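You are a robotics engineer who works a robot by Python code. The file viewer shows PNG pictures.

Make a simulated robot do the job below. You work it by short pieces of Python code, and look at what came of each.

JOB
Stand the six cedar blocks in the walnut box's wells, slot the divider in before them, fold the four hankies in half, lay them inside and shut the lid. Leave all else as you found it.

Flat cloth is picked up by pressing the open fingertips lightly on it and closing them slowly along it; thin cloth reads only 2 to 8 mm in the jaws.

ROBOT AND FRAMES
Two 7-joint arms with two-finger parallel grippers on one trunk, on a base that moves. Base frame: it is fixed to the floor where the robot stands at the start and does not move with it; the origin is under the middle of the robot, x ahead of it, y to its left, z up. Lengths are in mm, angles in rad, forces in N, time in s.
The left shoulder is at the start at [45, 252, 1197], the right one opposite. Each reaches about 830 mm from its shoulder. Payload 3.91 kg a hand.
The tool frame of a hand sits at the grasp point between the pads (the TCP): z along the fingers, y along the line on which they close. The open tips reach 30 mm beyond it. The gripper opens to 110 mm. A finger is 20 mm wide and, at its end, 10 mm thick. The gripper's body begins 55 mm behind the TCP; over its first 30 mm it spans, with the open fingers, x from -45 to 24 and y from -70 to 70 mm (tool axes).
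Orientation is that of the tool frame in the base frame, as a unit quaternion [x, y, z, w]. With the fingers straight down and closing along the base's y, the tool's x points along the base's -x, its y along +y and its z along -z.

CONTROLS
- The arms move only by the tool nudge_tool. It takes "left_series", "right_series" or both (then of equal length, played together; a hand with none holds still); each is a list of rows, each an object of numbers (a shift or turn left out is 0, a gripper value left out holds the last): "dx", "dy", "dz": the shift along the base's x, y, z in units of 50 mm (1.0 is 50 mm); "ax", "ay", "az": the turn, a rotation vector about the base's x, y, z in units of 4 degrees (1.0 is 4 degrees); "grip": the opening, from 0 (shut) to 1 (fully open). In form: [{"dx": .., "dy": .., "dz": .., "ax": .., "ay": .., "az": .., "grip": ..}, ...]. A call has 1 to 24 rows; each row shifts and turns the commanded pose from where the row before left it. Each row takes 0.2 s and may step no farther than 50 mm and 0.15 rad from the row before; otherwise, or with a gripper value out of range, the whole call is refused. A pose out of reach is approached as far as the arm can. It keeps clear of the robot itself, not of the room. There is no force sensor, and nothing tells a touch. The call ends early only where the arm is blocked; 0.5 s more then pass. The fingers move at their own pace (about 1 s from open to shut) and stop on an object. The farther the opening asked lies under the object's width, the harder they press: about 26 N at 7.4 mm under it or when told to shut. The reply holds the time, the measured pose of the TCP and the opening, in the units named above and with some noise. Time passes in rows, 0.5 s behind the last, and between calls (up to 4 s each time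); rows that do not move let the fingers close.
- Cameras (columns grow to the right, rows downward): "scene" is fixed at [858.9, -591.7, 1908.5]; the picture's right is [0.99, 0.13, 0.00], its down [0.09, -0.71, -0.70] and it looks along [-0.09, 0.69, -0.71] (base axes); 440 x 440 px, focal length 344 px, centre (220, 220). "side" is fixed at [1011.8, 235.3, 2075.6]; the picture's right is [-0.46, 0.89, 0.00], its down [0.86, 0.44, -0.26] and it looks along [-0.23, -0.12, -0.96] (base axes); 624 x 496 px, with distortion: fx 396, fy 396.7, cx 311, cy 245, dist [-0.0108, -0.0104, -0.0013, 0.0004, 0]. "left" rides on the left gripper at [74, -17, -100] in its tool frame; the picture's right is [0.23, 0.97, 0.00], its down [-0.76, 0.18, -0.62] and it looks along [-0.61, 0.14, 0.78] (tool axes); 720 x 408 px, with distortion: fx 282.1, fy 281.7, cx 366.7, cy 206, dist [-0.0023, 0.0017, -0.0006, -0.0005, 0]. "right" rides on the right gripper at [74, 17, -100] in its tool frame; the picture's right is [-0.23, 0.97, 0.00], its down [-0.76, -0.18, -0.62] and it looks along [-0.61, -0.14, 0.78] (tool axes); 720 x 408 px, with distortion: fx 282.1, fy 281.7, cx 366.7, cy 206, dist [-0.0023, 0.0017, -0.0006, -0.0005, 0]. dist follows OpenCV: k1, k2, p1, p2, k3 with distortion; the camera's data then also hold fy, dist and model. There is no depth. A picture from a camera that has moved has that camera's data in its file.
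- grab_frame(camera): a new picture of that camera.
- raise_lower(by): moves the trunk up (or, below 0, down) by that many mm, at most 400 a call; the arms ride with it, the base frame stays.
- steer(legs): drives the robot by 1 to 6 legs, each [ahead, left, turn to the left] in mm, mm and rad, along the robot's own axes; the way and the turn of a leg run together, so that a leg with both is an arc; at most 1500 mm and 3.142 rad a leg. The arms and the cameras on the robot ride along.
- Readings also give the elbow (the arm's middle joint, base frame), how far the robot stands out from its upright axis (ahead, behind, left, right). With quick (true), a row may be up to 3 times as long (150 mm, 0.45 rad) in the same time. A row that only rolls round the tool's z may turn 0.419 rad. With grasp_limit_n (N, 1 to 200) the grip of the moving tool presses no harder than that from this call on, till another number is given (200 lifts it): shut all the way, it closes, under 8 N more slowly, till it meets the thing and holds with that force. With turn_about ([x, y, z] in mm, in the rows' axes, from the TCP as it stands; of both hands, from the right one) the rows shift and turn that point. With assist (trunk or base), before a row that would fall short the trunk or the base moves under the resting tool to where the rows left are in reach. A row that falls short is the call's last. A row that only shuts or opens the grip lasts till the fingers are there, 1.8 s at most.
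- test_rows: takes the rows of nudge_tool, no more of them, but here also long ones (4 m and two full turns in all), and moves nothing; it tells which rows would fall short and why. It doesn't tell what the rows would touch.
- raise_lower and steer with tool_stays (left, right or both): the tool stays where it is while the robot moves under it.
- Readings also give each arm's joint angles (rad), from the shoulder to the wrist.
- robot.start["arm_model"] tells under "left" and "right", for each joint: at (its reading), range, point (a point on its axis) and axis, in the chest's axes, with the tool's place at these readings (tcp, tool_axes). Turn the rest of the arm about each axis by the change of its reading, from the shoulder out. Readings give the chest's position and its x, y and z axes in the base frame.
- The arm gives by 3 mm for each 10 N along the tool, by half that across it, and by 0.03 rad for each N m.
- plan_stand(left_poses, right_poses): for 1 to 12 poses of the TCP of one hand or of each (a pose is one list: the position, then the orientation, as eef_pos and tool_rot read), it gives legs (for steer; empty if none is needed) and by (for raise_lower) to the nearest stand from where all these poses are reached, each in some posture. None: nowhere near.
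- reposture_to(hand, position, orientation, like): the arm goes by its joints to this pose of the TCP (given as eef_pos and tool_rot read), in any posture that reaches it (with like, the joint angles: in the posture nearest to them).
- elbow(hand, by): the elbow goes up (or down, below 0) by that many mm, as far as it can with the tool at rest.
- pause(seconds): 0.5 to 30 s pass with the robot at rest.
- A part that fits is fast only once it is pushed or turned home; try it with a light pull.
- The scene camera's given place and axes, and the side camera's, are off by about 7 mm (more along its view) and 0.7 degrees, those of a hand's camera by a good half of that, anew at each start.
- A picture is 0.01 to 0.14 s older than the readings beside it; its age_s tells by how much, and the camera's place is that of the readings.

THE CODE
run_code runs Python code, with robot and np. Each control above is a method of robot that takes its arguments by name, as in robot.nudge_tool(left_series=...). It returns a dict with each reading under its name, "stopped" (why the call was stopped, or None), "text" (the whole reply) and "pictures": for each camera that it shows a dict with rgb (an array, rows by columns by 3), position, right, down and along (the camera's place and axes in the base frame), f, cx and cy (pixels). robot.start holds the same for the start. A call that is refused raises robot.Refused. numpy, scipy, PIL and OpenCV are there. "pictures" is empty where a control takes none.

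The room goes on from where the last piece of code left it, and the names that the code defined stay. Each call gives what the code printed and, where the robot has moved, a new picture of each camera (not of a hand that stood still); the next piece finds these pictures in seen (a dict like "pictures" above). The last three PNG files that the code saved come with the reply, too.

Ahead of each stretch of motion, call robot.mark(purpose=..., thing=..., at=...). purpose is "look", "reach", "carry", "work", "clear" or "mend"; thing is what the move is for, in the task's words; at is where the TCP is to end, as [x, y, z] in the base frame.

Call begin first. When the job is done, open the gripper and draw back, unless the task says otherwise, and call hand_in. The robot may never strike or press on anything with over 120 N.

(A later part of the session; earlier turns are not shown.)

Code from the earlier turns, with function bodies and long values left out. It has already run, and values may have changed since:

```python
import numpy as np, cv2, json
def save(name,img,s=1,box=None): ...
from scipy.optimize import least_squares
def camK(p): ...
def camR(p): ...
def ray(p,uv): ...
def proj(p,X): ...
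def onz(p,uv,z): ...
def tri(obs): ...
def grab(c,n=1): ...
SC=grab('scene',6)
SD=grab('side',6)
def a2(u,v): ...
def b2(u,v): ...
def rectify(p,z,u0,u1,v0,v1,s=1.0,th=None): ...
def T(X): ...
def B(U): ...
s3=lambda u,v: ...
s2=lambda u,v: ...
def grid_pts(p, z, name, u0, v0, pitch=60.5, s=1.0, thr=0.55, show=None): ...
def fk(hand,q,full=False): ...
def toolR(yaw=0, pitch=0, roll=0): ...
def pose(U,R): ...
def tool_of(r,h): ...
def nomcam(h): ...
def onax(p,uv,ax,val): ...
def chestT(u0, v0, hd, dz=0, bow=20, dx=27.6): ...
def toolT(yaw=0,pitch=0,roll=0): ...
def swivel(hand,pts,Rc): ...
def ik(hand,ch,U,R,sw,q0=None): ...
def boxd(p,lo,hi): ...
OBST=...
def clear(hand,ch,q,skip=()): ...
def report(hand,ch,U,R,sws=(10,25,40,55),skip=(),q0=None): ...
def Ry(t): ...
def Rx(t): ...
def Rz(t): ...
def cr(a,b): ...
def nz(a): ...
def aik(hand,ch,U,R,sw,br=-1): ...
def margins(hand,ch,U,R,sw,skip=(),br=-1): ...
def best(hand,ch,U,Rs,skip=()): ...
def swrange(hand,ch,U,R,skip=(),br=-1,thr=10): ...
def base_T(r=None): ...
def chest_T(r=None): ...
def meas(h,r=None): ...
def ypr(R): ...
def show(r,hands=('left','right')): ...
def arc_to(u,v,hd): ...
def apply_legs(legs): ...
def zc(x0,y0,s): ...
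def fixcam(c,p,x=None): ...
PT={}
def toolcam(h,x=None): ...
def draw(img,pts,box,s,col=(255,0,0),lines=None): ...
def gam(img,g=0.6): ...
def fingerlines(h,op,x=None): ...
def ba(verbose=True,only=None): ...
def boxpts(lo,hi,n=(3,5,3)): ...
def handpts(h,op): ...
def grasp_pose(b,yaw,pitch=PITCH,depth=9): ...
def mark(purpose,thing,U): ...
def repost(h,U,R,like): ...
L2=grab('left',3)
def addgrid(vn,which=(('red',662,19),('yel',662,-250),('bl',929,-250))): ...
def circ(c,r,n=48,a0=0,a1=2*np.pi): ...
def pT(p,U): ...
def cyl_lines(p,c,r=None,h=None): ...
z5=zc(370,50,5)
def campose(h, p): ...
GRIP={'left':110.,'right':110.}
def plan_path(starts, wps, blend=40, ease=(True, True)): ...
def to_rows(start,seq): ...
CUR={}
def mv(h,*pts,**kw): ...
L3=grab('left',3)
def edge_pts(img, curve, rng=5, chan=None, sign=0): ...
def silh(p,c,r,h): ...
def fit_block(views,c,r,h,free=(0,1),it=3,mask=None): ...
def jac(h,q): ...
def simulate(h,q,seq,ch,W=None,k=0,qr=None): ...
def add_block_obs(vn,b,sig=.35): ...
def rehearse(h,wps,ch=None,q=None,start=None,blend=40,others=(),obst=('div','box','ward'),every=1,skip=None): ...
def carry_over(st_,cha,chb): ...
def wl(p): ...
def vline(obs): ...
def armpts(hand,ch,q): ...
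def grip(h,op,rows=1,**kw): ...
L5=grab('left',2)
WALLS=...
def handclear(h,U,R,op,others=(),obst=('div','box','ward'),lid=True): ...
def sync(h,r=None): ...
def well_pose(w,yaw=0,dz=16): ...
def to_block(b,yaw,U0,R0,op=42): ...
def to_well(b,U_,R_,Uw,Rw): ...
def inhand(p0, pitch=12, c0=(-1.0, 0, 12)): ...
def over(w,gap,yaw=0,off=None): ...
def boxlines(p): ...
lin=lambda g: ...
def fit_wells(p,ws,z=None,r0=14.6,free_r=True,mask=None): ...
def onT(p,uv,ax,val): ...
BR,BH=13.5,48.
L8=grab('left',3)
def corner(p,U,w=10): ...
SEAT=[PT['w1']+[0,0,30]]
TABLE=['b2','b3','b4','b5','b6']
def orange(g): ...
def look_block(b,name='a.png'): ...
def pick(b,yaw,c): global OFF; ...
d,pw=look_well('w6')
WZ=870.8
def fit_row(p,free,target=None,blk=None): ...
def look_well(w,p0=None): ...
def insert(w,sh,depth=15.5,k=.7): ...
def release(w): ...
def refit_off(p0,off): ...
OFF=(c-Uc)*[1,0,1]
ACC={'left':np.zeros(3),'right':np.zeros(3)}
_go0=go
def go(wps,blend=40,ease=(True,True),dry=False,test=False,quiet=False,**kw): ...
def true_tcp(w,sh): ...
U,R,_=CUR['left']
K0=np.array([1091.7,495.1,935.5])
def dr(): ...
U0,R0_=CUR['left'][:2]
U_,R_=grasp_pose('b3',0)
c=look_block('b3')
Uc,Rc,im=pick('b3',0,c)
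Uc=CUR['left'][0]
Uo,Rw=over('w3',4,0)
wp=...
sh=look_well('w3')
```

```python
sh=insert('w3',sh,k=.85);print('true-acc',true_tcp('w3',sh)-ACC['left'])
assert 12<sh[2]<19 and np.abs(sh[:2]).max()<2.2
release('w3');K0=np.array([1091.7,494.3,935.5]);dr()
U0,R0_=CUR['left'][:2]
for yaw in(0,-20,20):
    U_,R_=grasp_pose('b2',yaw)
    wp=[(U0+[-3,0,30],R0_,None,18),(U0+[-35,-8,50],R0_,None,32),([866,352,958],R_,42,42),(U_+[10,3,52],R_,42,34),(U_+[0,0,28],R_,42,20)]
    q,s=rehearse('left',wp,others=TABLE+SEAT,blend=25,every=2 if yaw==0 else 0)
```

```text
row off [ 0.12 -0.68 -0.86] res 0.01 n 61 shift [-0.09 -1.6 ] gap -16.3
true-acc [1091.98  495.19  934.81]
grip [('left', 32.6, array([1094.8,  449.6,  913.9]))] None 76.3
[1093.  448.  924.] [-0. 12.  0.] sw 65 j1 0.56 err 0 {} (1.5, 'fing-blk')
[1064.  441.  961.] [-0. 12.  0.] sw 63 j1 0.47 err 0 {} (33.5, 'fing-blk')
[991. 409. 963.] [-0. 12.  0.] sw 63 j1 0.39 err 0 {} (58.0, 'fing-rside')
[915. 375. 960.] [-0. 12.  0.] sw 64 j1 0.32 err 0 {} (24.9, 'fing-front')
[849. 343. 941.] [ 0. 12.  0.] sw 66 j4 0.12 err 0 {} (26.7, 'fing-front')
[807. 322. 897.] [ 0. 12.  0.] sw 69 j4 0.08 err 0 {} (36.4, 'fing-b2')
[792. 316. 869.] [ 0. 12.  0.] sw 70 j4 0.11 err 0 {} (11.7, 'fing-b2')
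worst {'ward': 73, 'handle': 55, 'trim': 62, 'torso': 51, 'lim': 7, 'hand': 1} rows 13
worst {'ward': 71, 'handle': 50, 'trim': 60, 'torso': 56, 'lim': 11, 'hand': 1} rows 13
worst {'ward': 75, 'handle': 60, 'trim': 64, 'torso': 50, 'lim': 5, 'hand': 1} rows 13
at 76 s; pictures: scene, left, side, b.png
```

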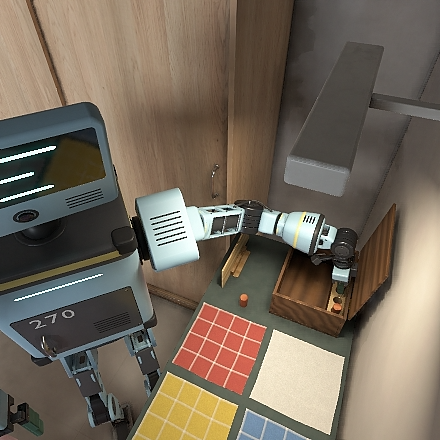

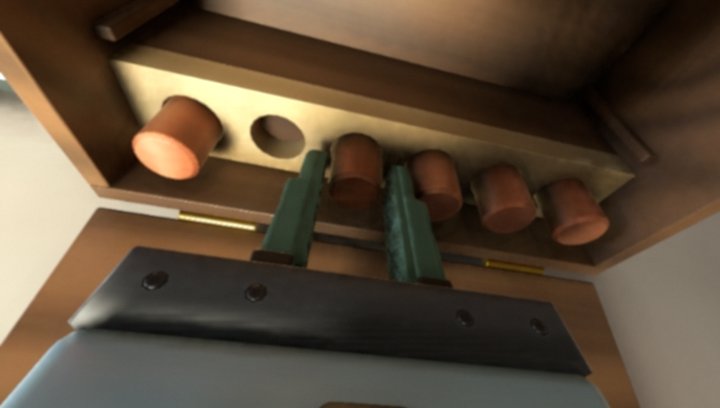

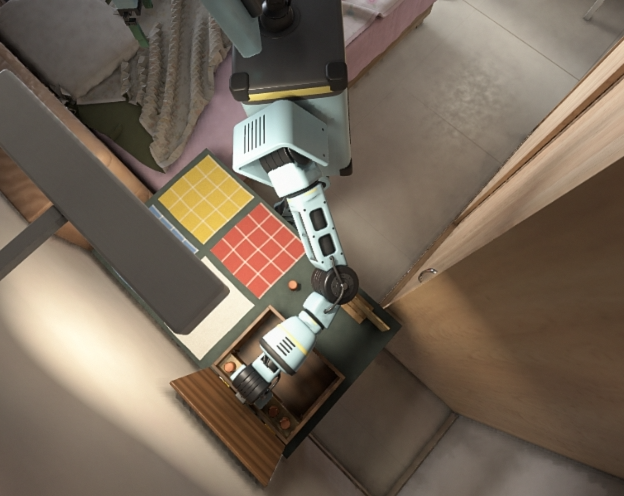

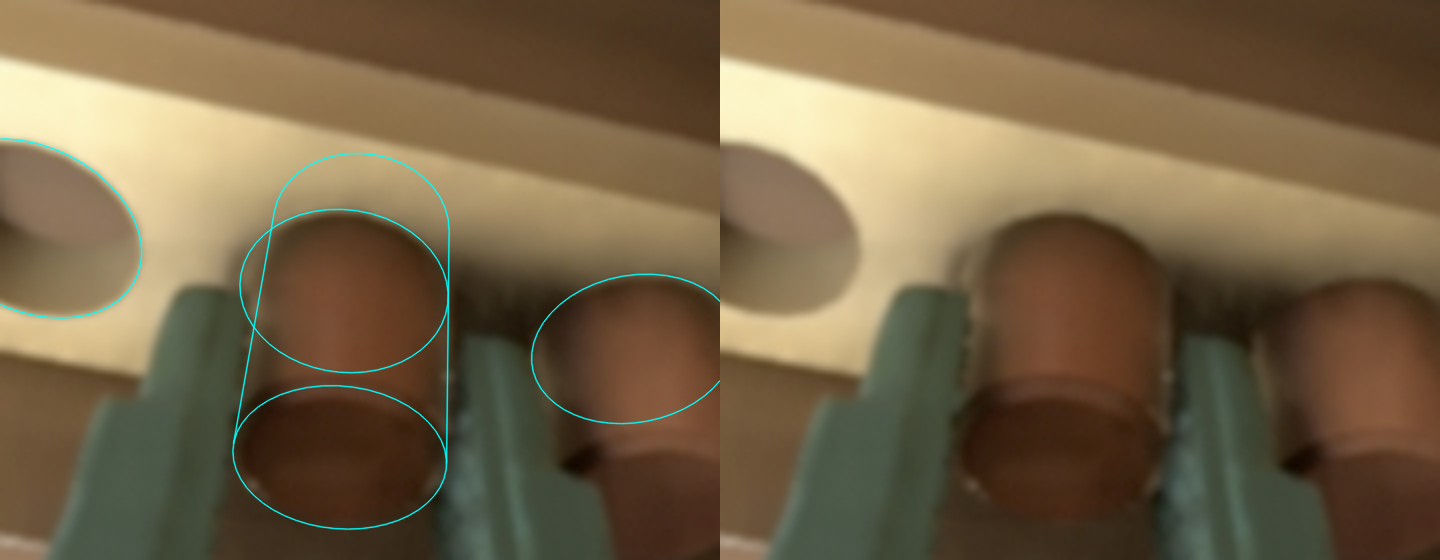

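```python
U_,R_=grasp_pose('b2',0)
wp=[(U0+[-3,0,30],R0_,None,18),(U0+[-35,-8,50],R0_,None,32),([866,356,960],R_,42,42),(U_+[12,5,52],R_,42,34),(U_+[0,0,30],R_,42,20)]
mark('reach','cedar block',U_)
r=mv('left',*wp,blend=25)
c=look_block('b2')
print(handclear('left',c-[0,0,9]-R_@[0,0,21],R_,42))
```

```text
t 79.4 stopped None base [448.7 -21.  -45. ] chest [ 436.    -7.  1262.2] bow 7.1 out [398.0, 346.0, 527.0, 457.0]
  left [791.  315.4 871. ] ypr [ 0.1 12.  -0.3] open 41.3 q [-0.9  -0.01  0.9   2.41  0.68 -1.4   0.23] sw 70 elbow [ 446.  365. 1069.] {}
   err left [ 0.78 -0.36  0.98] [-0.18 -0.06  0.09] rows 13
b2 seen [794.6 316.  829.2] model [796.1 315.7 829.2] res 0.80
(32.7, 'cam-div')
at 79 s; pictures: scene, left, side, a.png
```

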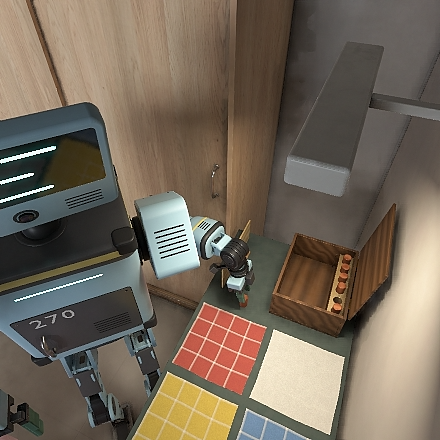

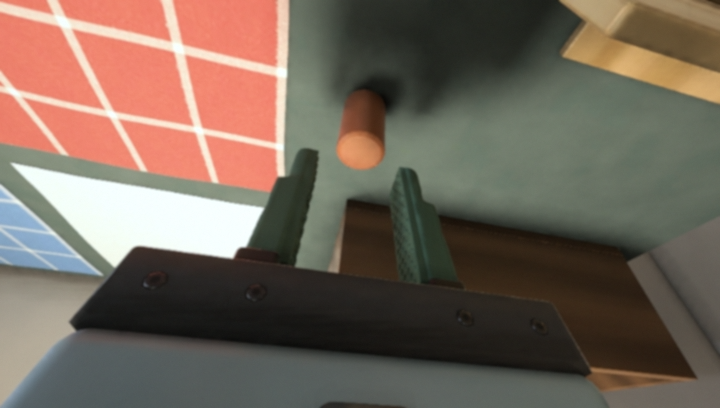

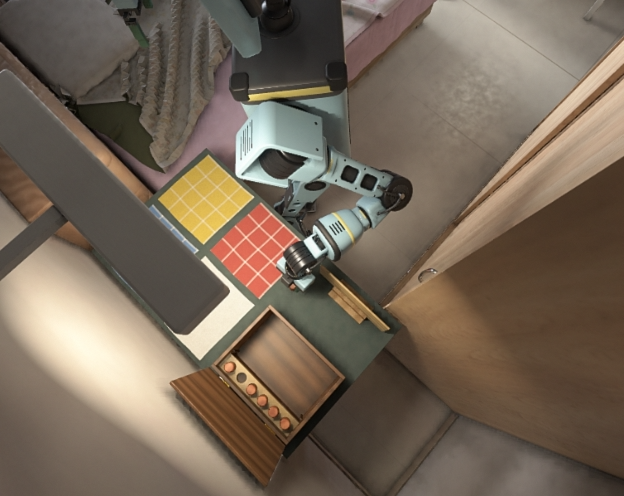

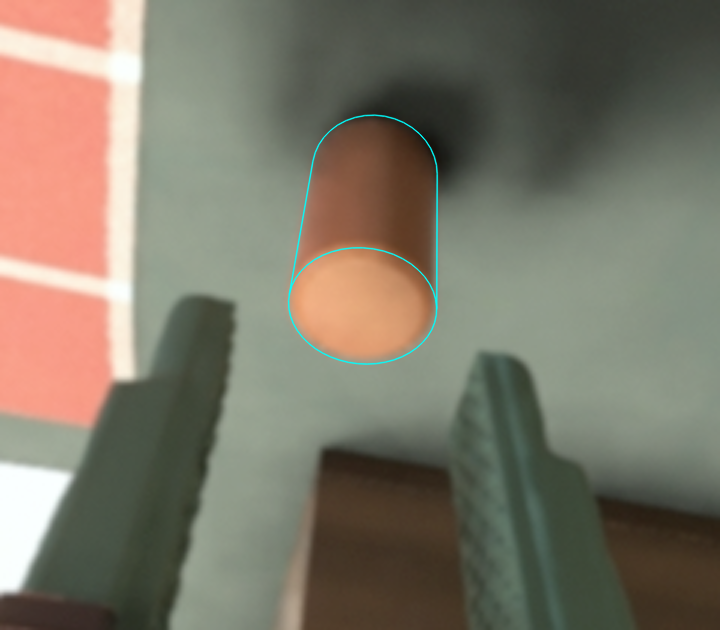

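```python
PB2=grab('left',3)
Uc,Rc,im=pick('b2',0,c);save('a.png',im);OFF[0]+=.3
dr();print('dead reckoning',CUR['left'][0],'camera',Uc);Uc=CUR['left'][0]
Uo,Rw=over('w2',4.5,0)
wp=[(Uc+[4,2,32],Rc,None,22),([856,366,988],Rc,None,36),(Uo+[-40,-2,50],Rw,None,42),(Uo+[-3,0,25],Rw,None,25),(Uo,Rw,None,12)]
q,s=rehearse('left',wp,others=TABLE+SEAT,blend=25,every=1)
sq=mv('left',*wp,blend=25,dry=True)['left'];cl=min(boxd(circ(U+OFF-[0,0,BH],14,16),*WALLS['front']).min() for U,R,g in sq);print('block over wall',cl);assert cl>10
mark('carry','cedar block',over('w2',-17)[0])
r=mv('left',*wp,blend=25)
sh=look_well('w2');print('true-acc',true_tcp('w2',sh)-ACC['left'])
```

```text
grip [('left', 27.0, array([789. , 316.1, 838.9]))] None 81.2
in hand [ 4.92 -0.14 -9.65] ypr [-0.11 11.85  0.42] res 0.74 moved [-0.7 -0.1  0. ]
dead reckoning [789.45 316.38 839.77] camera [788.95 316.06 838.86]
[791. 317. 850.] [-0. 12.  0.] sw 70 j4 0.15 err 0 {} (37.9, 'cam-div')
[796. 321. 874.] [-0. 12.  0.] sw 70 j4 0.11 err 0 {} (53.0, 'cam-div')
[810. 331. 903.] [-0. 12.  0.] sw 70 j4 0.09 err 0 {} (65.0, 'fing-front')
[826. 343. 932.] [-0. 12.  0.] sw 69 j4 0.09 err 0 {} (49.3, 'fing-front')
[841. 355. 961.] [-0. 12.  0.] sw 68 j4 0.10 err 0 {} (43.4, 'fing-front')
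[865. 367. 985.] [-0. 12.  0.] sw 67 j4 0.15 err 0 {} (52.7, 'fing-front')
[905. 375. 987.] [-0. 12.  0.] sw 66 j1 0.26 err 0 {'handle': 46} (49.2, 'fing-front')
[945. 382. 986.] [-0. 12.  0.] sw 65 j1 0.29 err 0 {'handle': 46} (59.1, 'fing-rside')
[985. 389. 985.] [-0. 12.  0.] sw 65 j1 0.33 err 0 {} (62.8, 'fing-rside')
[1026.  397.  984.] [-0. 12.  0.] sw 65 j1 0.38 err 0 {} (67.1, 'fing-rside')
[1060.  402.  977.] [-0. 12.  0.] sw 66 j1 0.42 err 0 {} (51.9, 'fing-blk')
[1080.  403.  964.] [ 0. 12.  0.] sw 67 j1 0.46 err 0 {} (32.2, 'motor-lid')
[1091.  404.  951.] [ 0. 12.  0.] sw 68 j1 0.49 err 0 {} (19.9, 'motor-lid')
[1093.  404.  939.] [ 0. 12.  0.] sw 69 j1 0.51 err 0 {} (11.5, 'fing-back')
[1094.  404.  933.] [ 0. 12.  0.] sw 69 j1 0.51 err 0 {} (9.4, 'fing-back')
worst {'ward': 65, 'handle': 46, 'div': 78, 'trim': 54, 'torso': 50, 'lim': 8, 'hand': 9} rows 15
block over wall 22.5451526415318
t 84.6 stopped None base [448.7 -21.  -45. ] chest [ 437.3   -7.6 1261.4] bow 7.3 out [398.0, 280.0, 802.0, 457.0]
  left [1092.   403.2  930.6] ypr [ 0.2 12.2 -0.3] open 27.0 q [-0.56  0.89  0.97  1.49  1.02 -1.46  0.16] sw 64 elbow [ 745.  428. 1101.] {}
   err left [ 0.18 -0.45 -1.38] [-0.1  -0.2   0.12] rows 15
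Traceback (most recent call last):
  File "code59", line 11, in <module>
    sh=look_well('w2');print('true-acc',true_tcp('w2',sh)-ACC['left'])
  File "code46", line 23, in look_well
    d,e,n=fit_row(p,[k for k in FREE if abs(int(k[1])-int(w[1]))<=3],w,blk)
          ~~~~~~~^^^^^^^^^^^^^^^^^^^^^^^^^^^^^^^^^^^^^^^^^^^^^^^^^^^^^^^^^^
  File "code46", line 18, in fit_row
    s=least_squares(f,d,loss='cauchy',f_scale=.3);d=s.x
  File "code46", line 17, in f
    Q=E[:,:2]+E[:,3:5]*((WZ+y[2]-E[:,2])/E[:,5])[:,None];return np.r_[np.linalg.norm(Q-E[:,6:8]-y[:2],axis=1)-15,y[2]*.4]
      ~^^^^^^
IndexError: too many indices for array: array is 1-dimensional, but 2 were indexed
at 85 s; pictures: scene, left, side, a.png
```

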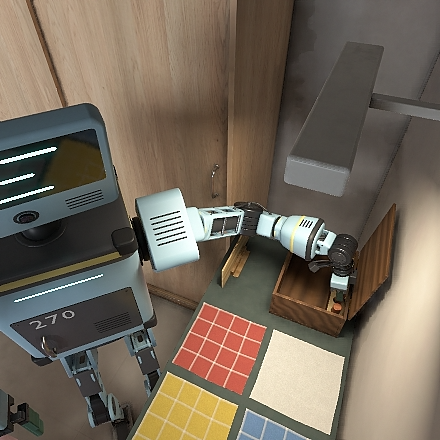

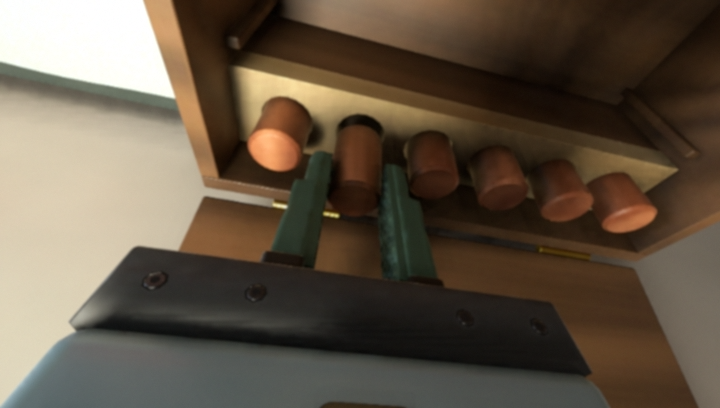

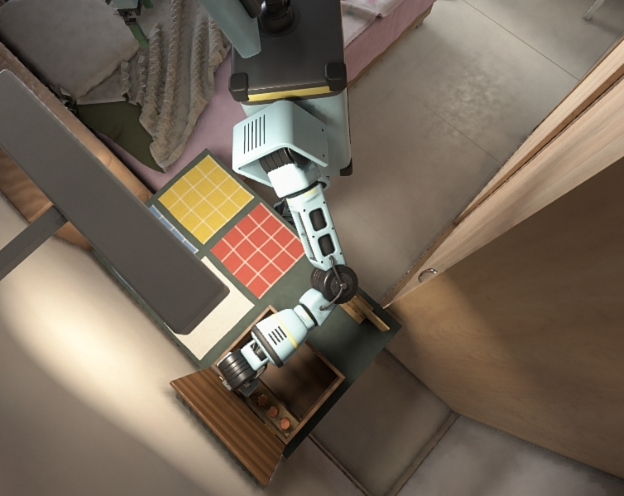

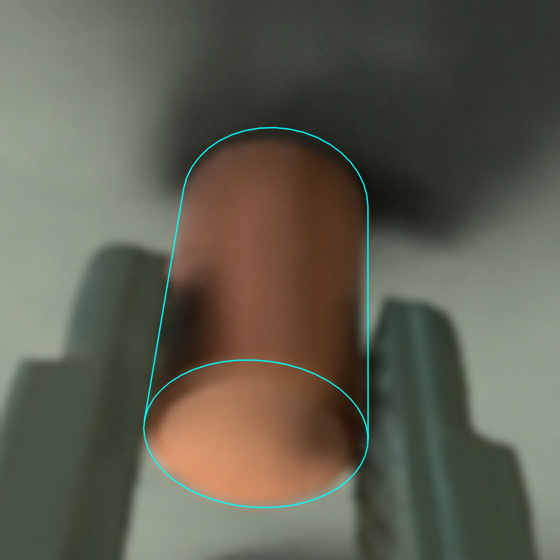

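```python
p0=grab('left',3);p=fixcam('left',p0);U,R=campose('left',p0);blk=U+OFF
cv_=pT(p,circ(PT['w2'],15,30,np.pi-.9,np.pi+.9));e,n,m=edge_pts(p['rgb'],cv_,3,lin)
Q=np.array([T(onz(p,uv,WZ))[:2] for uv in e]);s=least_squares(lambda y:np.linalg.norm(Q-y,axis=1)-15,PT['w2'][:2],loss='cauchy',f_scale=.3);print(s.x,blk,blk[2]-BH-WZ,refit_off(p0,OFF),OFF)
box=(270,80,450,220);d=np.r_[s.x-PT['w2'][:2],0]
save('b.png',np.hstack([draw(gam(p0['rgb'],.7),[],box,4,(0,255,255),[pT(p,circ(PT['w%d'%i]+d,15)) for i in range(1,7)]+cyl_lines(p,blk)),draw(gam(p0['rgb'],.7),[],box,4)]))
PW2=p0
```

```text
[1097.62  402.96] [1098.98  403.05  921.92] 3.121993583023709 (array([ 5.76,  0.27, -9.65]), 0.19211809683425507) [ 5.22 -0.07 -9.65]
at 85 s; pictures: b.png
```

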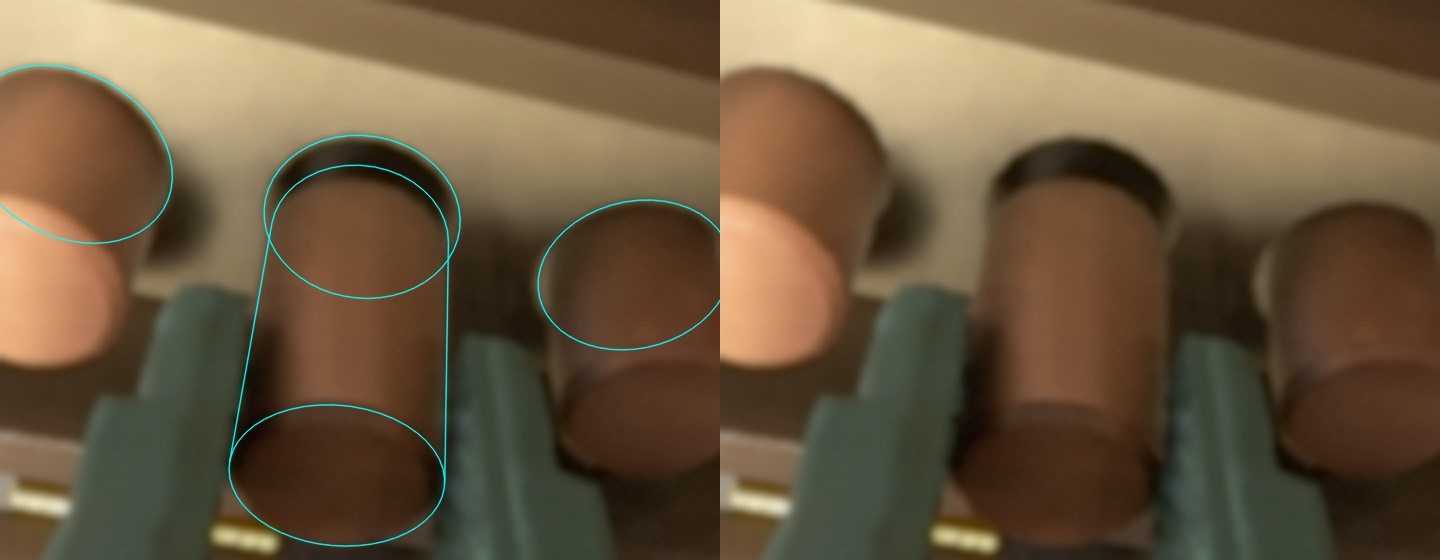

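```python
OFF[0]+=1.8;CUR['left']=(U,R,GRIP['left'])
r=mv('left',(U+[-2.3,0,-2.2],R,None,4),quiet=True)
p0=grab('left',3);p=fixcam('left',p0);U,R=campose('left',p0);blk=U+OFF
cv_=pT(p,circ(PT['w2'],15,30,np.pi-.9,np.pi+.9));e,n,m=edge_pts(p['rgb'],cv_,3,lin)
Q=np.array([T(onz(p,uv,WZ))[:2] for uv in e]);s=least_squares(lambda y:np.linalg.norm(Q-y,axis=1)-15,PT['w2'][:2],loss='cauchy',f_scale=.3);print(s.x,blk,blk[2]-BH-WZ,K0+ACC['left']+OFF)
d=np.r_[s.x-PT['w2'][:2],0]
save('b.png',np.hstack([draw(gam(p0['rgb'],.7),[],box,4,(0,255,255),[pT(p,circ(PT['w%d'%i]+d,15)) for i in range(1,7)]+cyl_lines(p,blk)),draw(gam(p0['rgb'],.7),[],box,4)]))
```

```text
[1098.34  404.45] [1098.85  403.84  920.88] 2.0845328099093194 [1098.3  403.5  921.1]
at 85 s; pictures: scene, side, b.png
```

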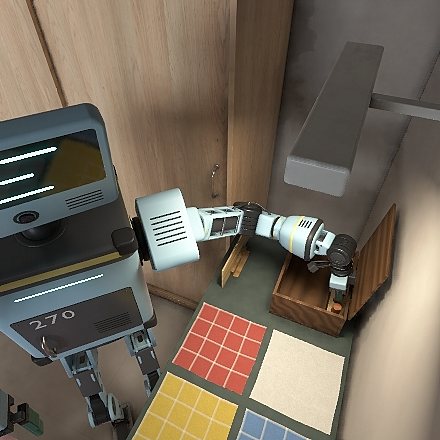

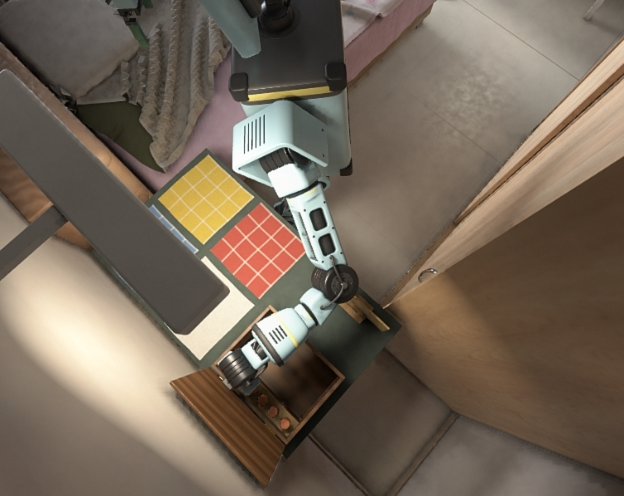

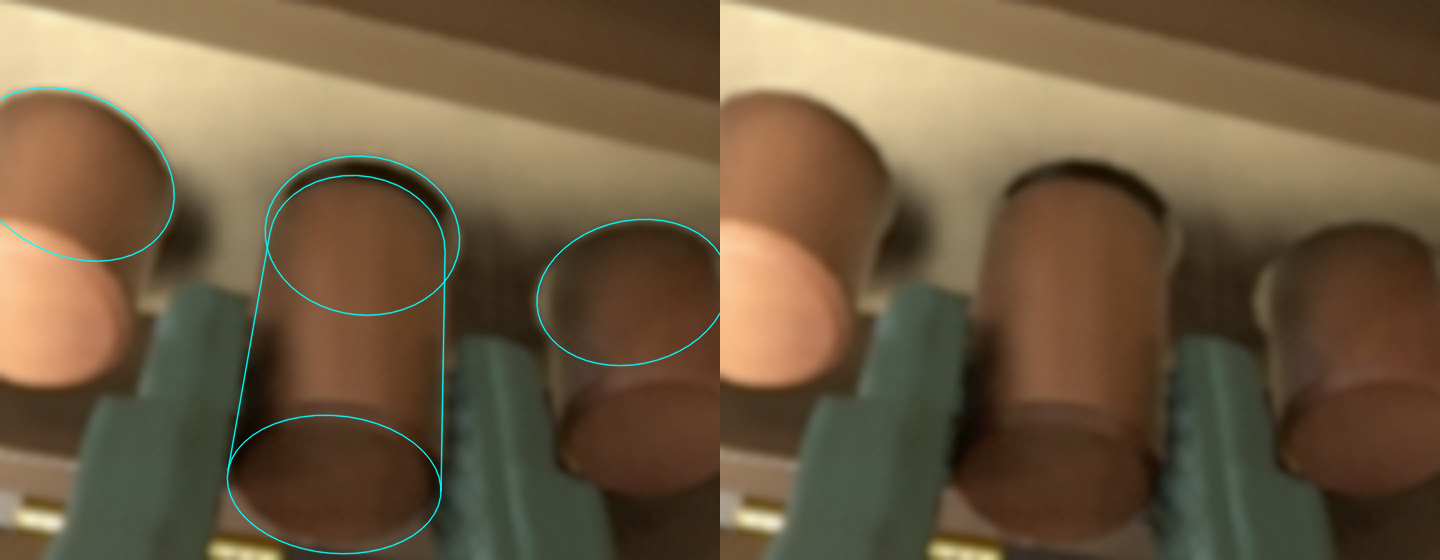

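```python
CUR['left']=(U,R,GRIP['left'])
r=mv('left',(U+[-.2,.3,-3],R,None,4),(U+[-.2,.3,-17],R,None,6),blend=1)
p0=grab('left',3);p=fixcam('left',p0);U,R=campose('left',p0);blk=U+OFF;print(blk)
save('b.png',np.hstack([draw(gam(p0['rgb'],.7),[],box,4,(0,255,255),[pT(p,circ(PT['w%d'%i],15)) for i in range(1,7)]+cyl_lines(p,blk)),draw(gam(p0['rgb'],.7),[],box,4)]))
a=draw(gam(L8['rgb'],.6),[],(290,0,380,100),8);b=draw(gam(pw['rgb'],.6),[],(380,15,470,115),8)
save('a.png',np.hstack([a,b]))
a=draw(gam(PW2['rgb'],.6),[],(210,0,300,100),8);b=draw(gam(PW2['rgb'],.6),[],(615,80,705,180),8)
save('c.png',np.hstack([a,b]))
```

```text
t 86.5 stopped None base [448.7 -21.  -45. ] chest [ 437.4   -7.5 1261.3] bow 7.3 out [398.0, 280.0, 801.0, 457.0]
  left [1089.3  404.2  911.8] ypr [ 0.2 12.1 -0.3] open 27.0 q [-0.54  0.87  0.94  1.47  1.   -1.43  0.15] sw 64 elbow [ 742.  425. 1094.] {}
   err left [1.1  0.58 1.23] [-0.1   0.03 -0.11] rows 5
[1099.75  404.71  905.11]
at 87 s; pictures: scene, left, side, b.png, a.png, c.png
```

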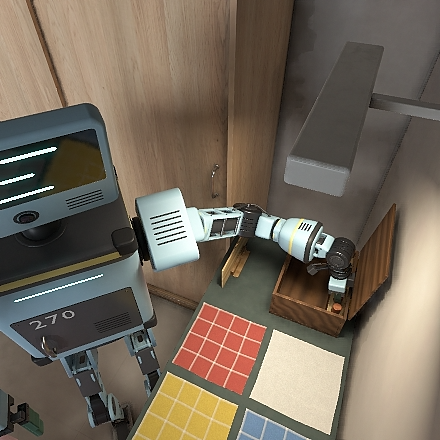

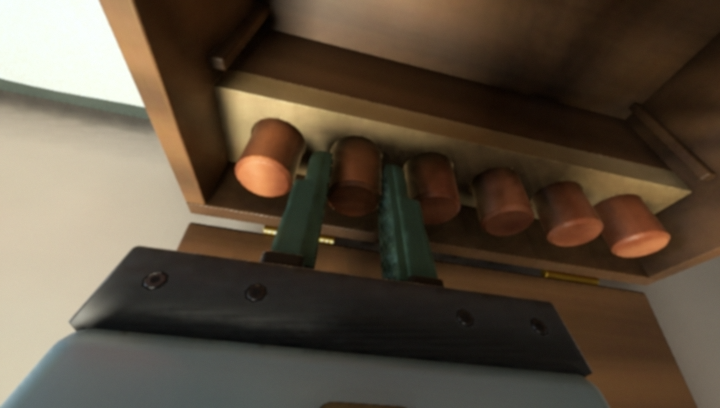

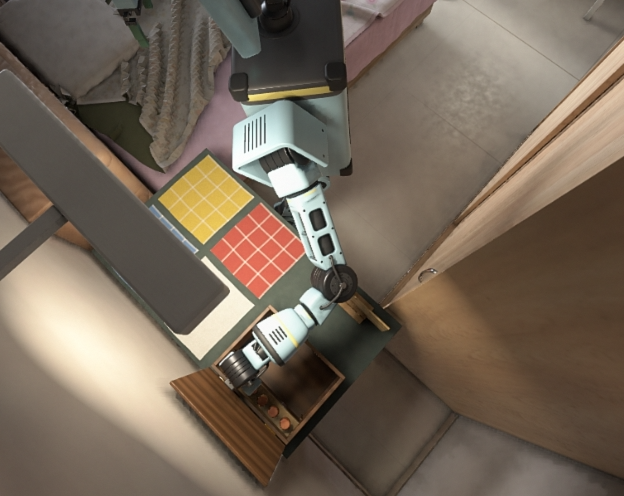

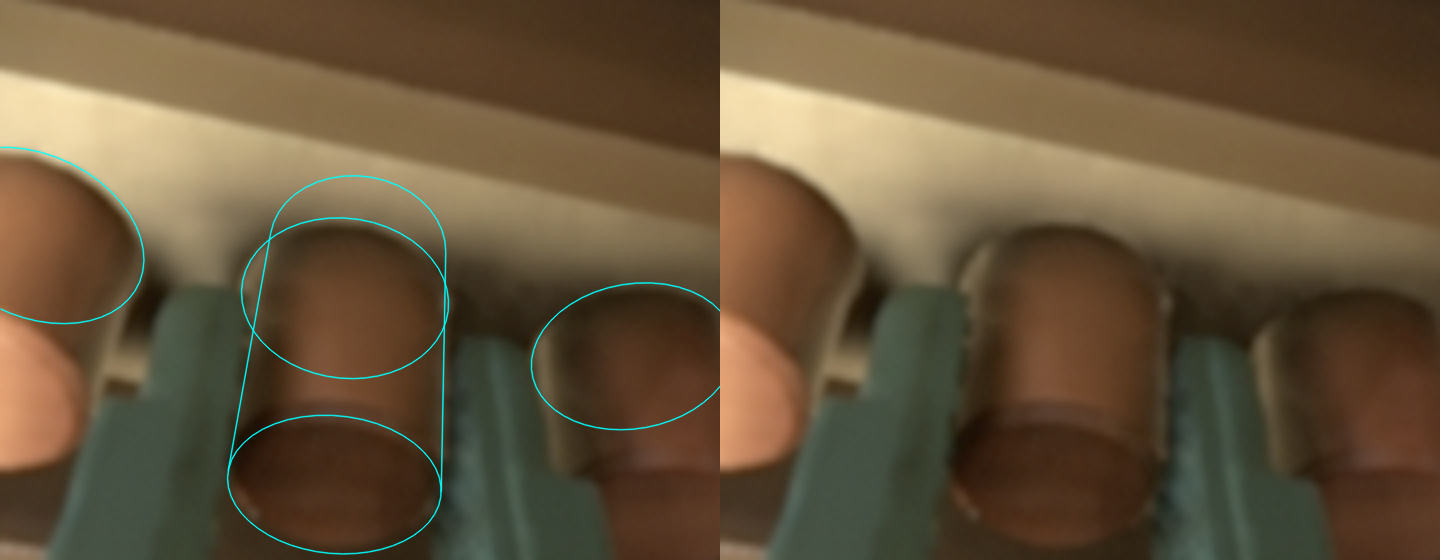

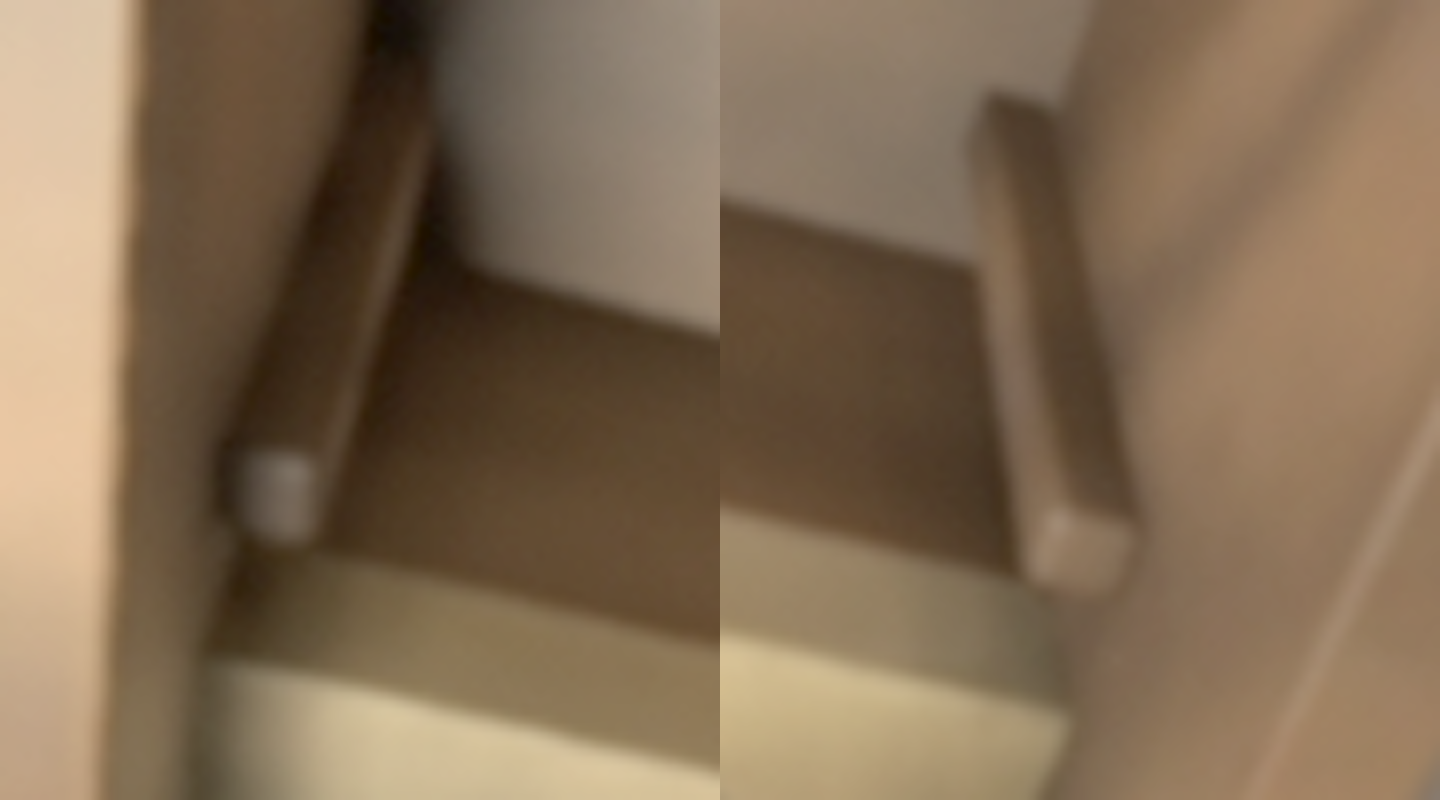

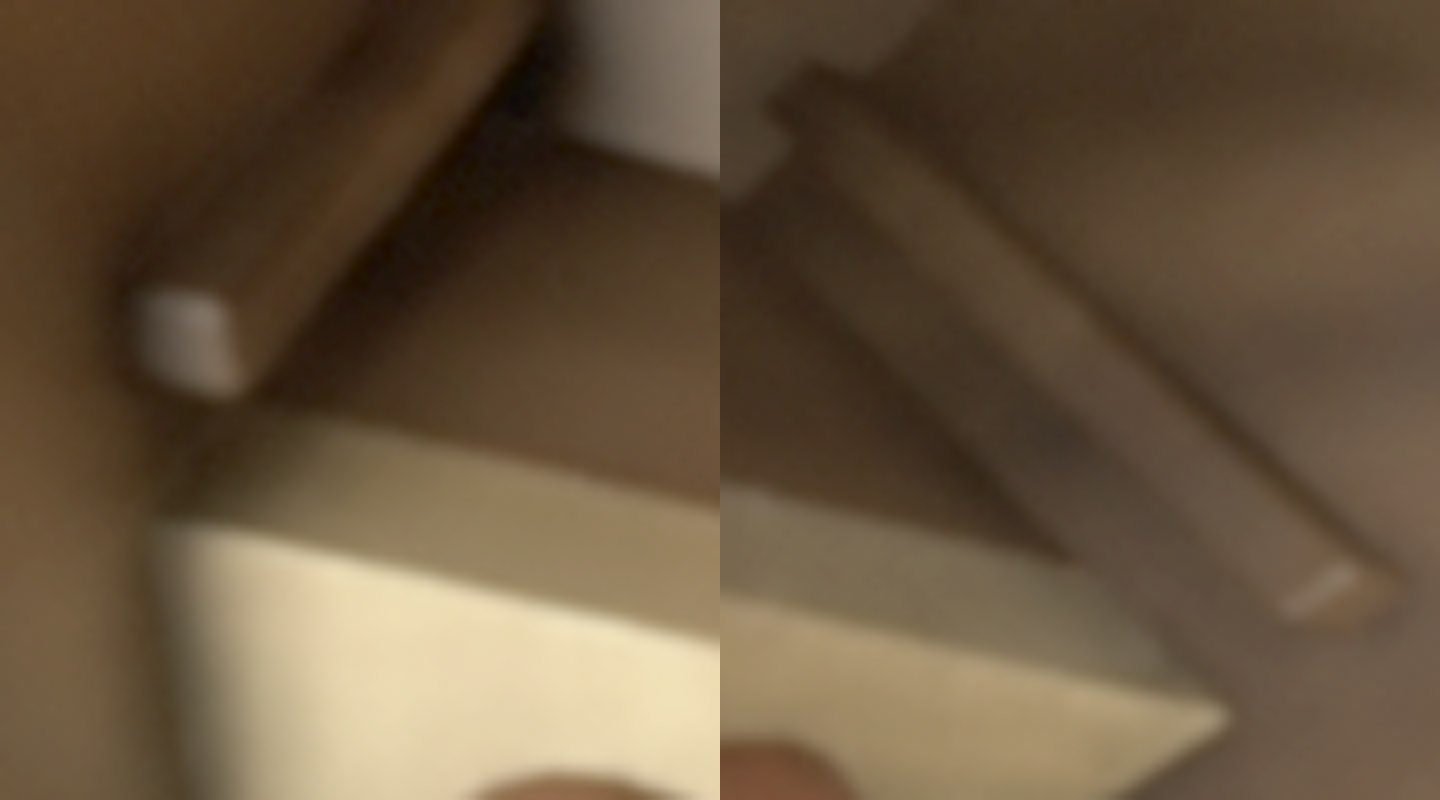

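```python
def shifted(p0,d):
    p=fixcam('left',p0);p['position']=p['position']-B(d);return p
FA=['w2','w3','w4','w5']
d8=fit_row(fixcam('left',L8),FA)[0];dw=fit_row(fixcam('left',pw),FA[1:])[0];print(d8,dw)
A=shifted(L8,d8);Bm=shifted(pw,dw);Cm=shifted(PW2,np.array([-.2,-.5,-1.4]))
za=zc(290,0,8);zb=zc(380,15,8);zc1=zc(210,0,8);zc2=zc(615,80,8)
for nm,o in {'R rib back':[(A,za(305,545)),(Cm,zc1(242,398))],'R rib front':[(A,za(312,456)),(Cm,zc1(218,297))],'R rib front wall':[(A,za(236,450)),(Cm,zc1(132,285))],'R rack corner':[(A,za(197,655)),(Cm,zc1(152,520))],
 'L rib back':[(Bm,zb(308,578)),(Cm,zc2(563,615))],'L rib front':[(Bm,zb(340,508)),(Cm,zc2(633,567))],'L rib front wall':[(Bm,zb(418,523)),(Cm,zc2(688,580))],'L rack corner':[(Bm,zb(352,712)),(Cm,zc2(514,713))]}.items():
    X,e=tri(o);print(nm,T(X),e)
print('rib foot',onT(Bm,zb(272,92),0,1058),onT(Cm,zc2(90,62),0,1058))
# divider
for vn,p in(('L5',L5),('L2',L2)):
    pass
save('a.png',draw(gam(L5['rgb'],.8),[],(540,30,720,310),5))
save('b.png',draw(SD['rgb'],[],(312,256,398,340),12))
```

```text
[0.02 0.14 0.35] [ 0.17 -0.94 -0.88]
R rib back [1064.46  335.89  869.89] [0.1, 0.1]
R rib front [1058.08  335.81  871.55] [0.1, 0.1]
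R rib front wall [1058.27  331.28  872.58] [0.3, 0.3]
R rack corner [1072.83  329.81  871.28] [0.0, 0.0]
L rib back [1063.45  602.77  872.04] [0.2, 0.2]
L rib front [1058.63  603.2   871.74] [0.2, 0.2]
L rib front wall [1058.59  608.62  871.51] [0.1, 0.1]
L rack corner [1072.02  609.19  872.28] [0.1, 0.1]
rib foot [1058.    603.25  799.32] [1058.    601.56  796.94]
at 87 s; pictures: a.png, b.png
```

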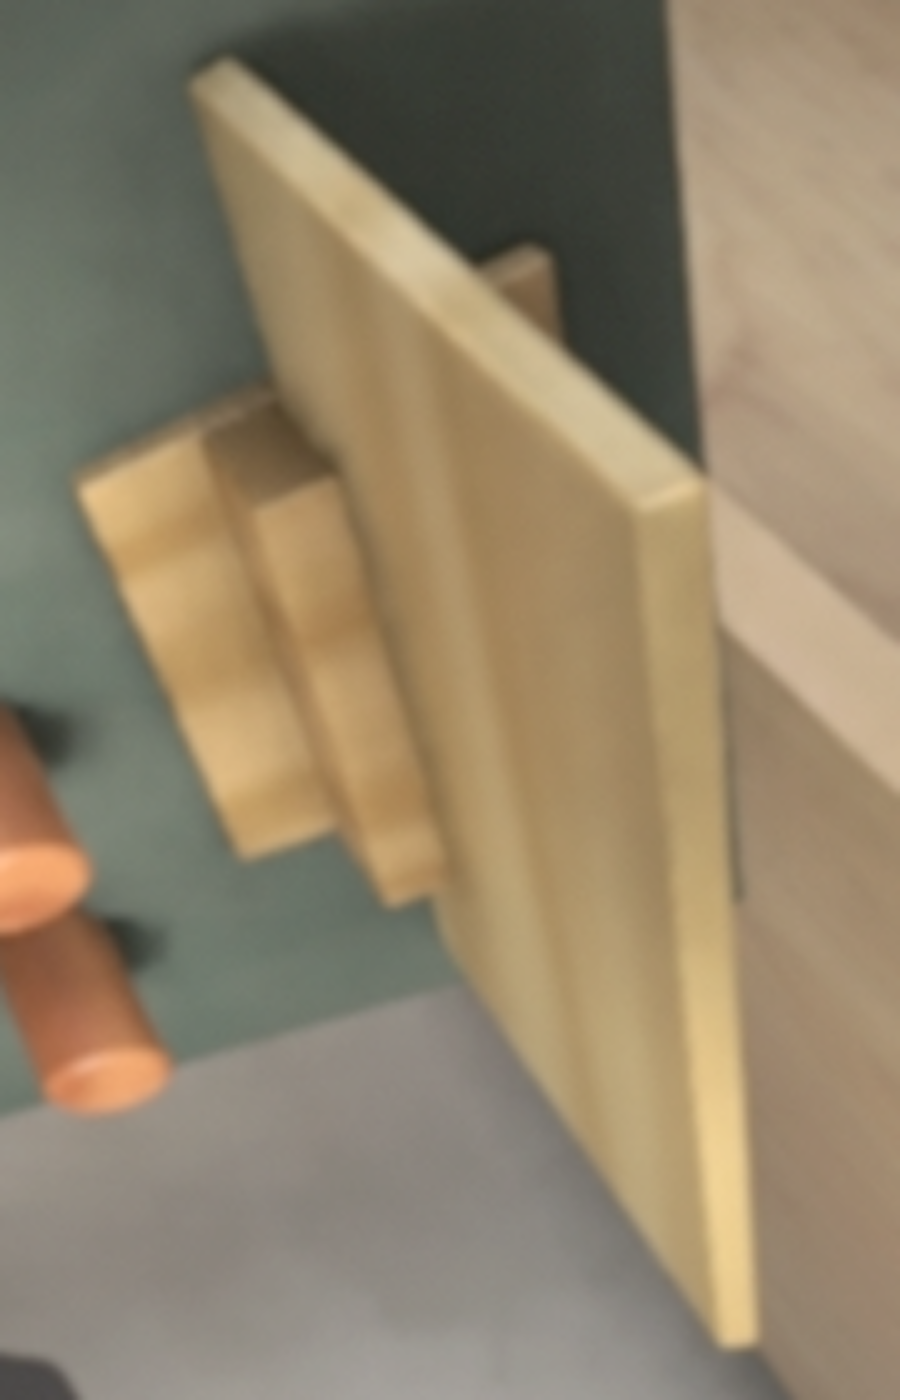

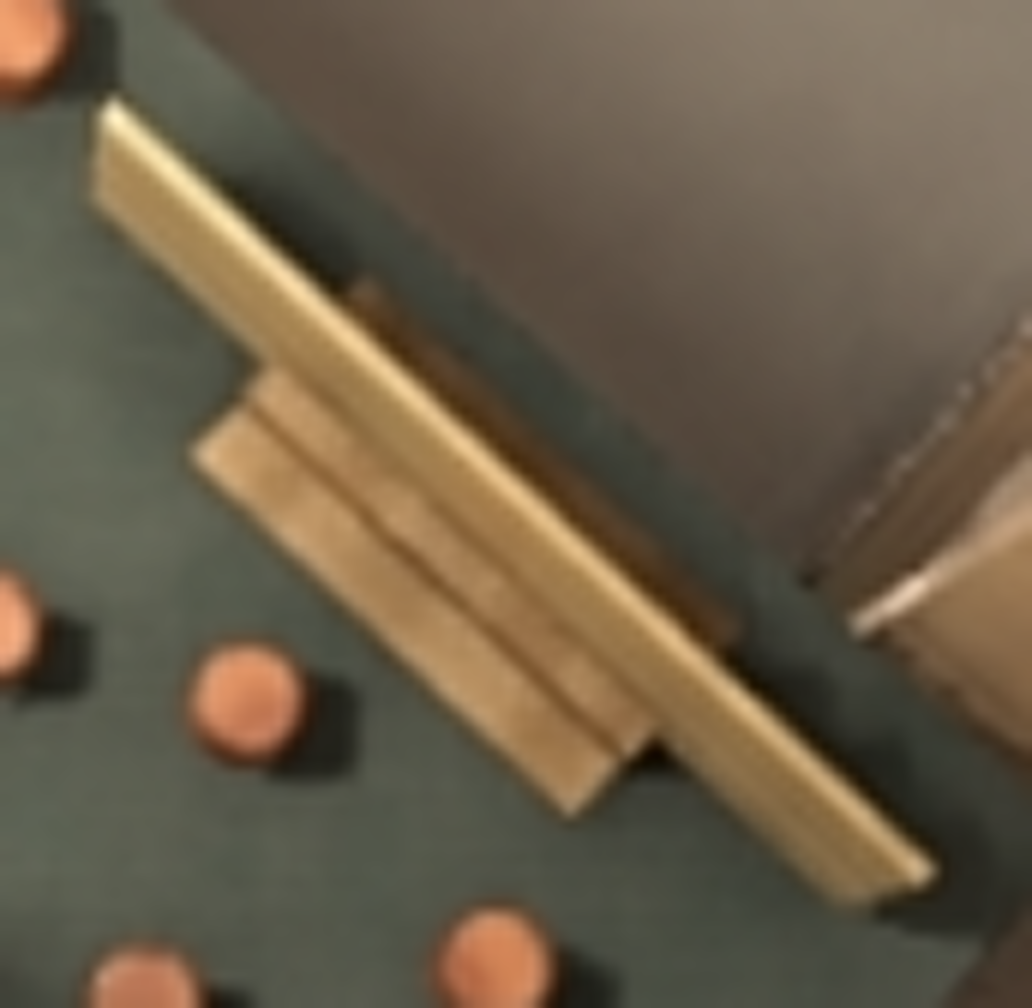

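```python
p5=fixcam('left',L5);p2=fixcam('left',L2);p3=fixcam('left',L3);SDf=fixcam('side',SD);SCf=fixcam('scene',SC)
z5a=zc(540,30,5);zsd=zc(312,256,12)
D={}
for nm,o in {'top r back':[(p5,z5a(637,503)),(p2,z5(1030,705)),(SDf,zsd(102,122))],'top r front':[(p5,z5a(704,478)),(p2,z5(1060,698)),(SDf,zsd(116,98))],
 'top l back':[(p5,z5a(721,1348)),(p2,z5(1166,1214)),(SDf,zsd(918,890))],'top l front':[(p5,z5a(758,1342)),(p2,z5(1191,1210)),(SDf,zsd(937,868))],
 'bot r back':[(p5,z5a(188,84)),(p2,z5(843,392)),(SDf,zsd(92,198))]}.items():
    X,e=tri(o);D[nm]=T(X);print(nm,T(X),e)
print('bot r front',onT(p5,z5a(228,55),2,D['bot r back'][2]),'bot l back',onT(SDf,zsd(838,912),2,D['bot r back'][2]))
print('stand',onT(p5,z5a(78,492),2,787),onT(p5,z5a(245,860),2,787))
OBST['div']=([696,346,778],[707,625,896])
U0,R0_=CUR['left'][:2];Rd=toolT(89.2,0);Ud=np.array([701.4,485.5,895+8])
wp=[(U0+[-3,0,30],R0_,None,18),(U0+[-35,0,50],R0_,None,32),([860,450,968],toolT(60,5),36,42),(Ud+[10,-2,62],Rd,36,36),(Ud+[0,0,38],Rd,36,20),(Ud,Rd,36,15)]
q,s=rehearse('left',wp,others=SEAT,blend=25)
Us=np.array([1068.5,469.4,795+106+8]);Rs=toolT(90,0)
wp2=[(Ud+[0,0,45],Rd,7,20),([800,478,1035],Rd,7,36),([880,472,1045],Rs,7,36),(Us+[-8,0,130],Rs,7,36),(Us,Rs,7,15)]
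q2,s2=rehearse('left',wp2,q=q,start=s,obst=('box','ward'),blend=25)
```

```text
top r back [701.88 347.7  893.67] [0.4, 0.9, 0.7]
top r front [696.63 346.41 895.23] [1.0, 0.2, 0.8]
top l back [706.3  623.52 895.97] [0.2, 0.6, 0.4]
top l front [699.9  623.51 896.11] [0.8, 0.5, 0.3]
bot r back [702.45 346.77 791.94] [1.5, 1.4, 0.1]
bot r front [698.3  344.68 791.94] bot l back [707.84 622.31 791.94]
stand [736.1  416.17 787.  ] [737.02 556.8  787.  ]
[1092.  405.  923.] [ 0. 12. -0.] sw 64 j6 0.56 err 0 {} (9.8, 'fing-blk')
[1087.  405.  942.] [ 0. 12. -0.] sw 63 j6 0.51 err 0 {} (15.5, 'fing-blk')
[1065.  405.  959.] [ 1. 12. -0.] sw 62 j6 0.45 err 0 {} (34.5, 'fing-blk')
[1035.  410.  965.] [ 7. 11. -1.] sw 60 j6 0.39 err 0 {} (53.6, 'fing-blk')
[1011.  416.  966.] [14. 11. -1.] sw 59 j6 0.34 err 0 {} (70.6, 'fing-rside')
[987. 421. 966.] [22. 10. -1.] sw 58 j6 0.30 err 0 {} (75.0, 'fing-rside')
[963. 427. 966.] [29.  9. -1.] sw 57 j6 0.25 err 0 {} (54.1, 'fing-front')
[938. 432. 967.] [36.  8. -1.] sw 56 j6 0.21 err 0 {} (34.6, 'fing-front')
[914. 438. 967.] [44.  7. -1.] sw 55 j6 0.16 err 0 {} (29.8, 'fing-front')
[890. 443. 968.] [51.  6. -1.] sw 54 j6 0.12 err 0 {} (30.8, 'fing-front')
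[865. 449. 968.] [58.  5. -0.] sw 54 j6 0.09 err 0 {} (31.8, 'fing-front')
[833. 456. 967.] [65.  4. -0.] sw 53 j6 0.06 err 0 {} (42.4, 'fing-front')
[800. 464. 967.] [72.  3. -0.] sw 53 j6 0.04 err 0 {} (68.7, 'fing-front')
[766. 471. 966.] [78.  2. -0.] sw 53 j6 0.03 err 0 {} (49.8, 'fing-div')
[733. 479. 965.] [85.  1. -0.] sw 53 j6 0.03 err 0 {} (39.2, 'fing-div')
[709. 484. 957.] [89.  0. -0.] sw 54 j6 0.05 err 0 {'torso': 46} (31.1, 'fing-div')
[703. 485. 940.] [89. -0.  0.] sw 55 j6 0.09 err 0 {'torso': 37} (17.7, 'fing-div')
[701. 485. 924.] [89. -0.  0.] sw 55 j6 0.13 err 0 {'torso': 31} (12.3, 'fing-div')
[701. 486. 910.] [89. -0.  0.] sw 55 j6 0.16 err 0 {'torso': 26} (12.3, 'fing-div')
[701. 486. 903.] [89. -0.  0.] sw 55 j6 0.18 err 0 {'torso': 24} (12.3, 'fing-div')
worst {'ward': 71, 'handle': 59, 'trim': 62, 'torso': 24, 'lim': 2, 'hand': 9} rows 20
[701. 486. 913.] [89. -0.  0.] sw 55 j6 0.15 err 0 {'torso': 27} (78.3, 'motor-ward')
[702. 485. 932.] [89. -0.  0.] sw 55 j6 0.11 err 0 {'torso': 34} (78.7, 'motor-ward')
[712. 485. 956.] [89. -0.  0.] sw 54 j6 0.05 err 0 {'torso': 47} (83.8, 'rail-ward')
[737. 483. 979.] [89. -0.  0.] sw 53 j6 0.00 err 2 {} (94.4, 'rail-ward')
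[ 763.  481. 1002.] [89. -0.  0.] sw 55 j6 0.00 err 3 {} (110.4, 'rail-ward')
[ 789.  479. 1024.] [89. -0.  0.] sw 57 j6 0.00 err 2 {} (125.1, 'fing-front')
[ 820.  476. 1037.] [89. -0.  0.] sw 58 j6 0.00 err 1 {'trim': 46} (116.4, 'fing-front')
[ 854.  474. 1042.] [90. -0.  0.] sw 59 j6 0.00 err 0 {'handle': 41} (108.3, 'fing-front')
[ 889.  472. 1044.] [90. -0.  0.] sw 58 j6 0.01 err 0 {'handle': 38, 'trim': 49} (108.3, 'fing-front')
[ 923.  471. 1044.] [90. -0.  0.] sw 59 j6 0.03 err 0 {'handle': 46, 'trim': 46} (107.9, 'fing-front')
[ 957.  471. 1042.] [90. -0.  0.] sw 59 j6 0.06 err 0 {'trim': 48} (114.7, 'fing-front')
[ 992.  470. 1041.] [90. -0.  0.] sw 60 j6 0.09 err 0 {} (106.8, 'rail-lid')
[1026.  470. 1040.] [90. -0.  0.] sw 61 j6 0.13 err 0 {} (72.2, 'rail-lid')
[1055.  469. 1033.] [90. -0.  0.] sw 63 j6 0.18 err 0 {} (42.8, 'rail-lid')
[1062.  469. 1016.] [90. -0.  0.] sw 65 j6 0.23 err 0 {} (33.4, 'rail-lid')
[1063.  469. 1002.] [90. -0.  0.] sw 66 j6 0.27 err 0 {} (30.5, 'rail-lid')
[1064.  469.  988.] [90. -0.  0.] sw 67 j6 0.30 err 0 {} (27.7, 'rail-lid')
[1065.  469.  973.] [90. -0.  0.] sw 68 j6 0.34 err 0 {} (24.9, 'rail-lid')
[1065.  469.  959.] [90. -0.  0.] sw 69 j6 0.37 err 0 {} (22.0, 'rail-lid')
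[1066.  469.  945.] [90. -0.  0.] sw 70 j6 0.40 err 0 {} (19.2, 'rail-lid')
[1067.  469.  930.] [90. -0.  0.] sw 70 j6 0.44 err 0 {} (16.4, 'rail-lid')
[1068.  469.  916.] [90. -0.  0.] sw 71 j6 0.47 err 0 {} (13.6, 'rail-lid')
[1068.  469.  909.] [90. -0.  0.] sw 72 j6 0.49 err 0 {} (7.0, 'fing-rack')
worst {'ward': 57, 'handle': 38, 'wall': 71, 'trim': 46, 'torso': 27, 'lim': 0, 'hand': 7} rows 23
at 87 s; pictures: none, as the robot has not moved
```

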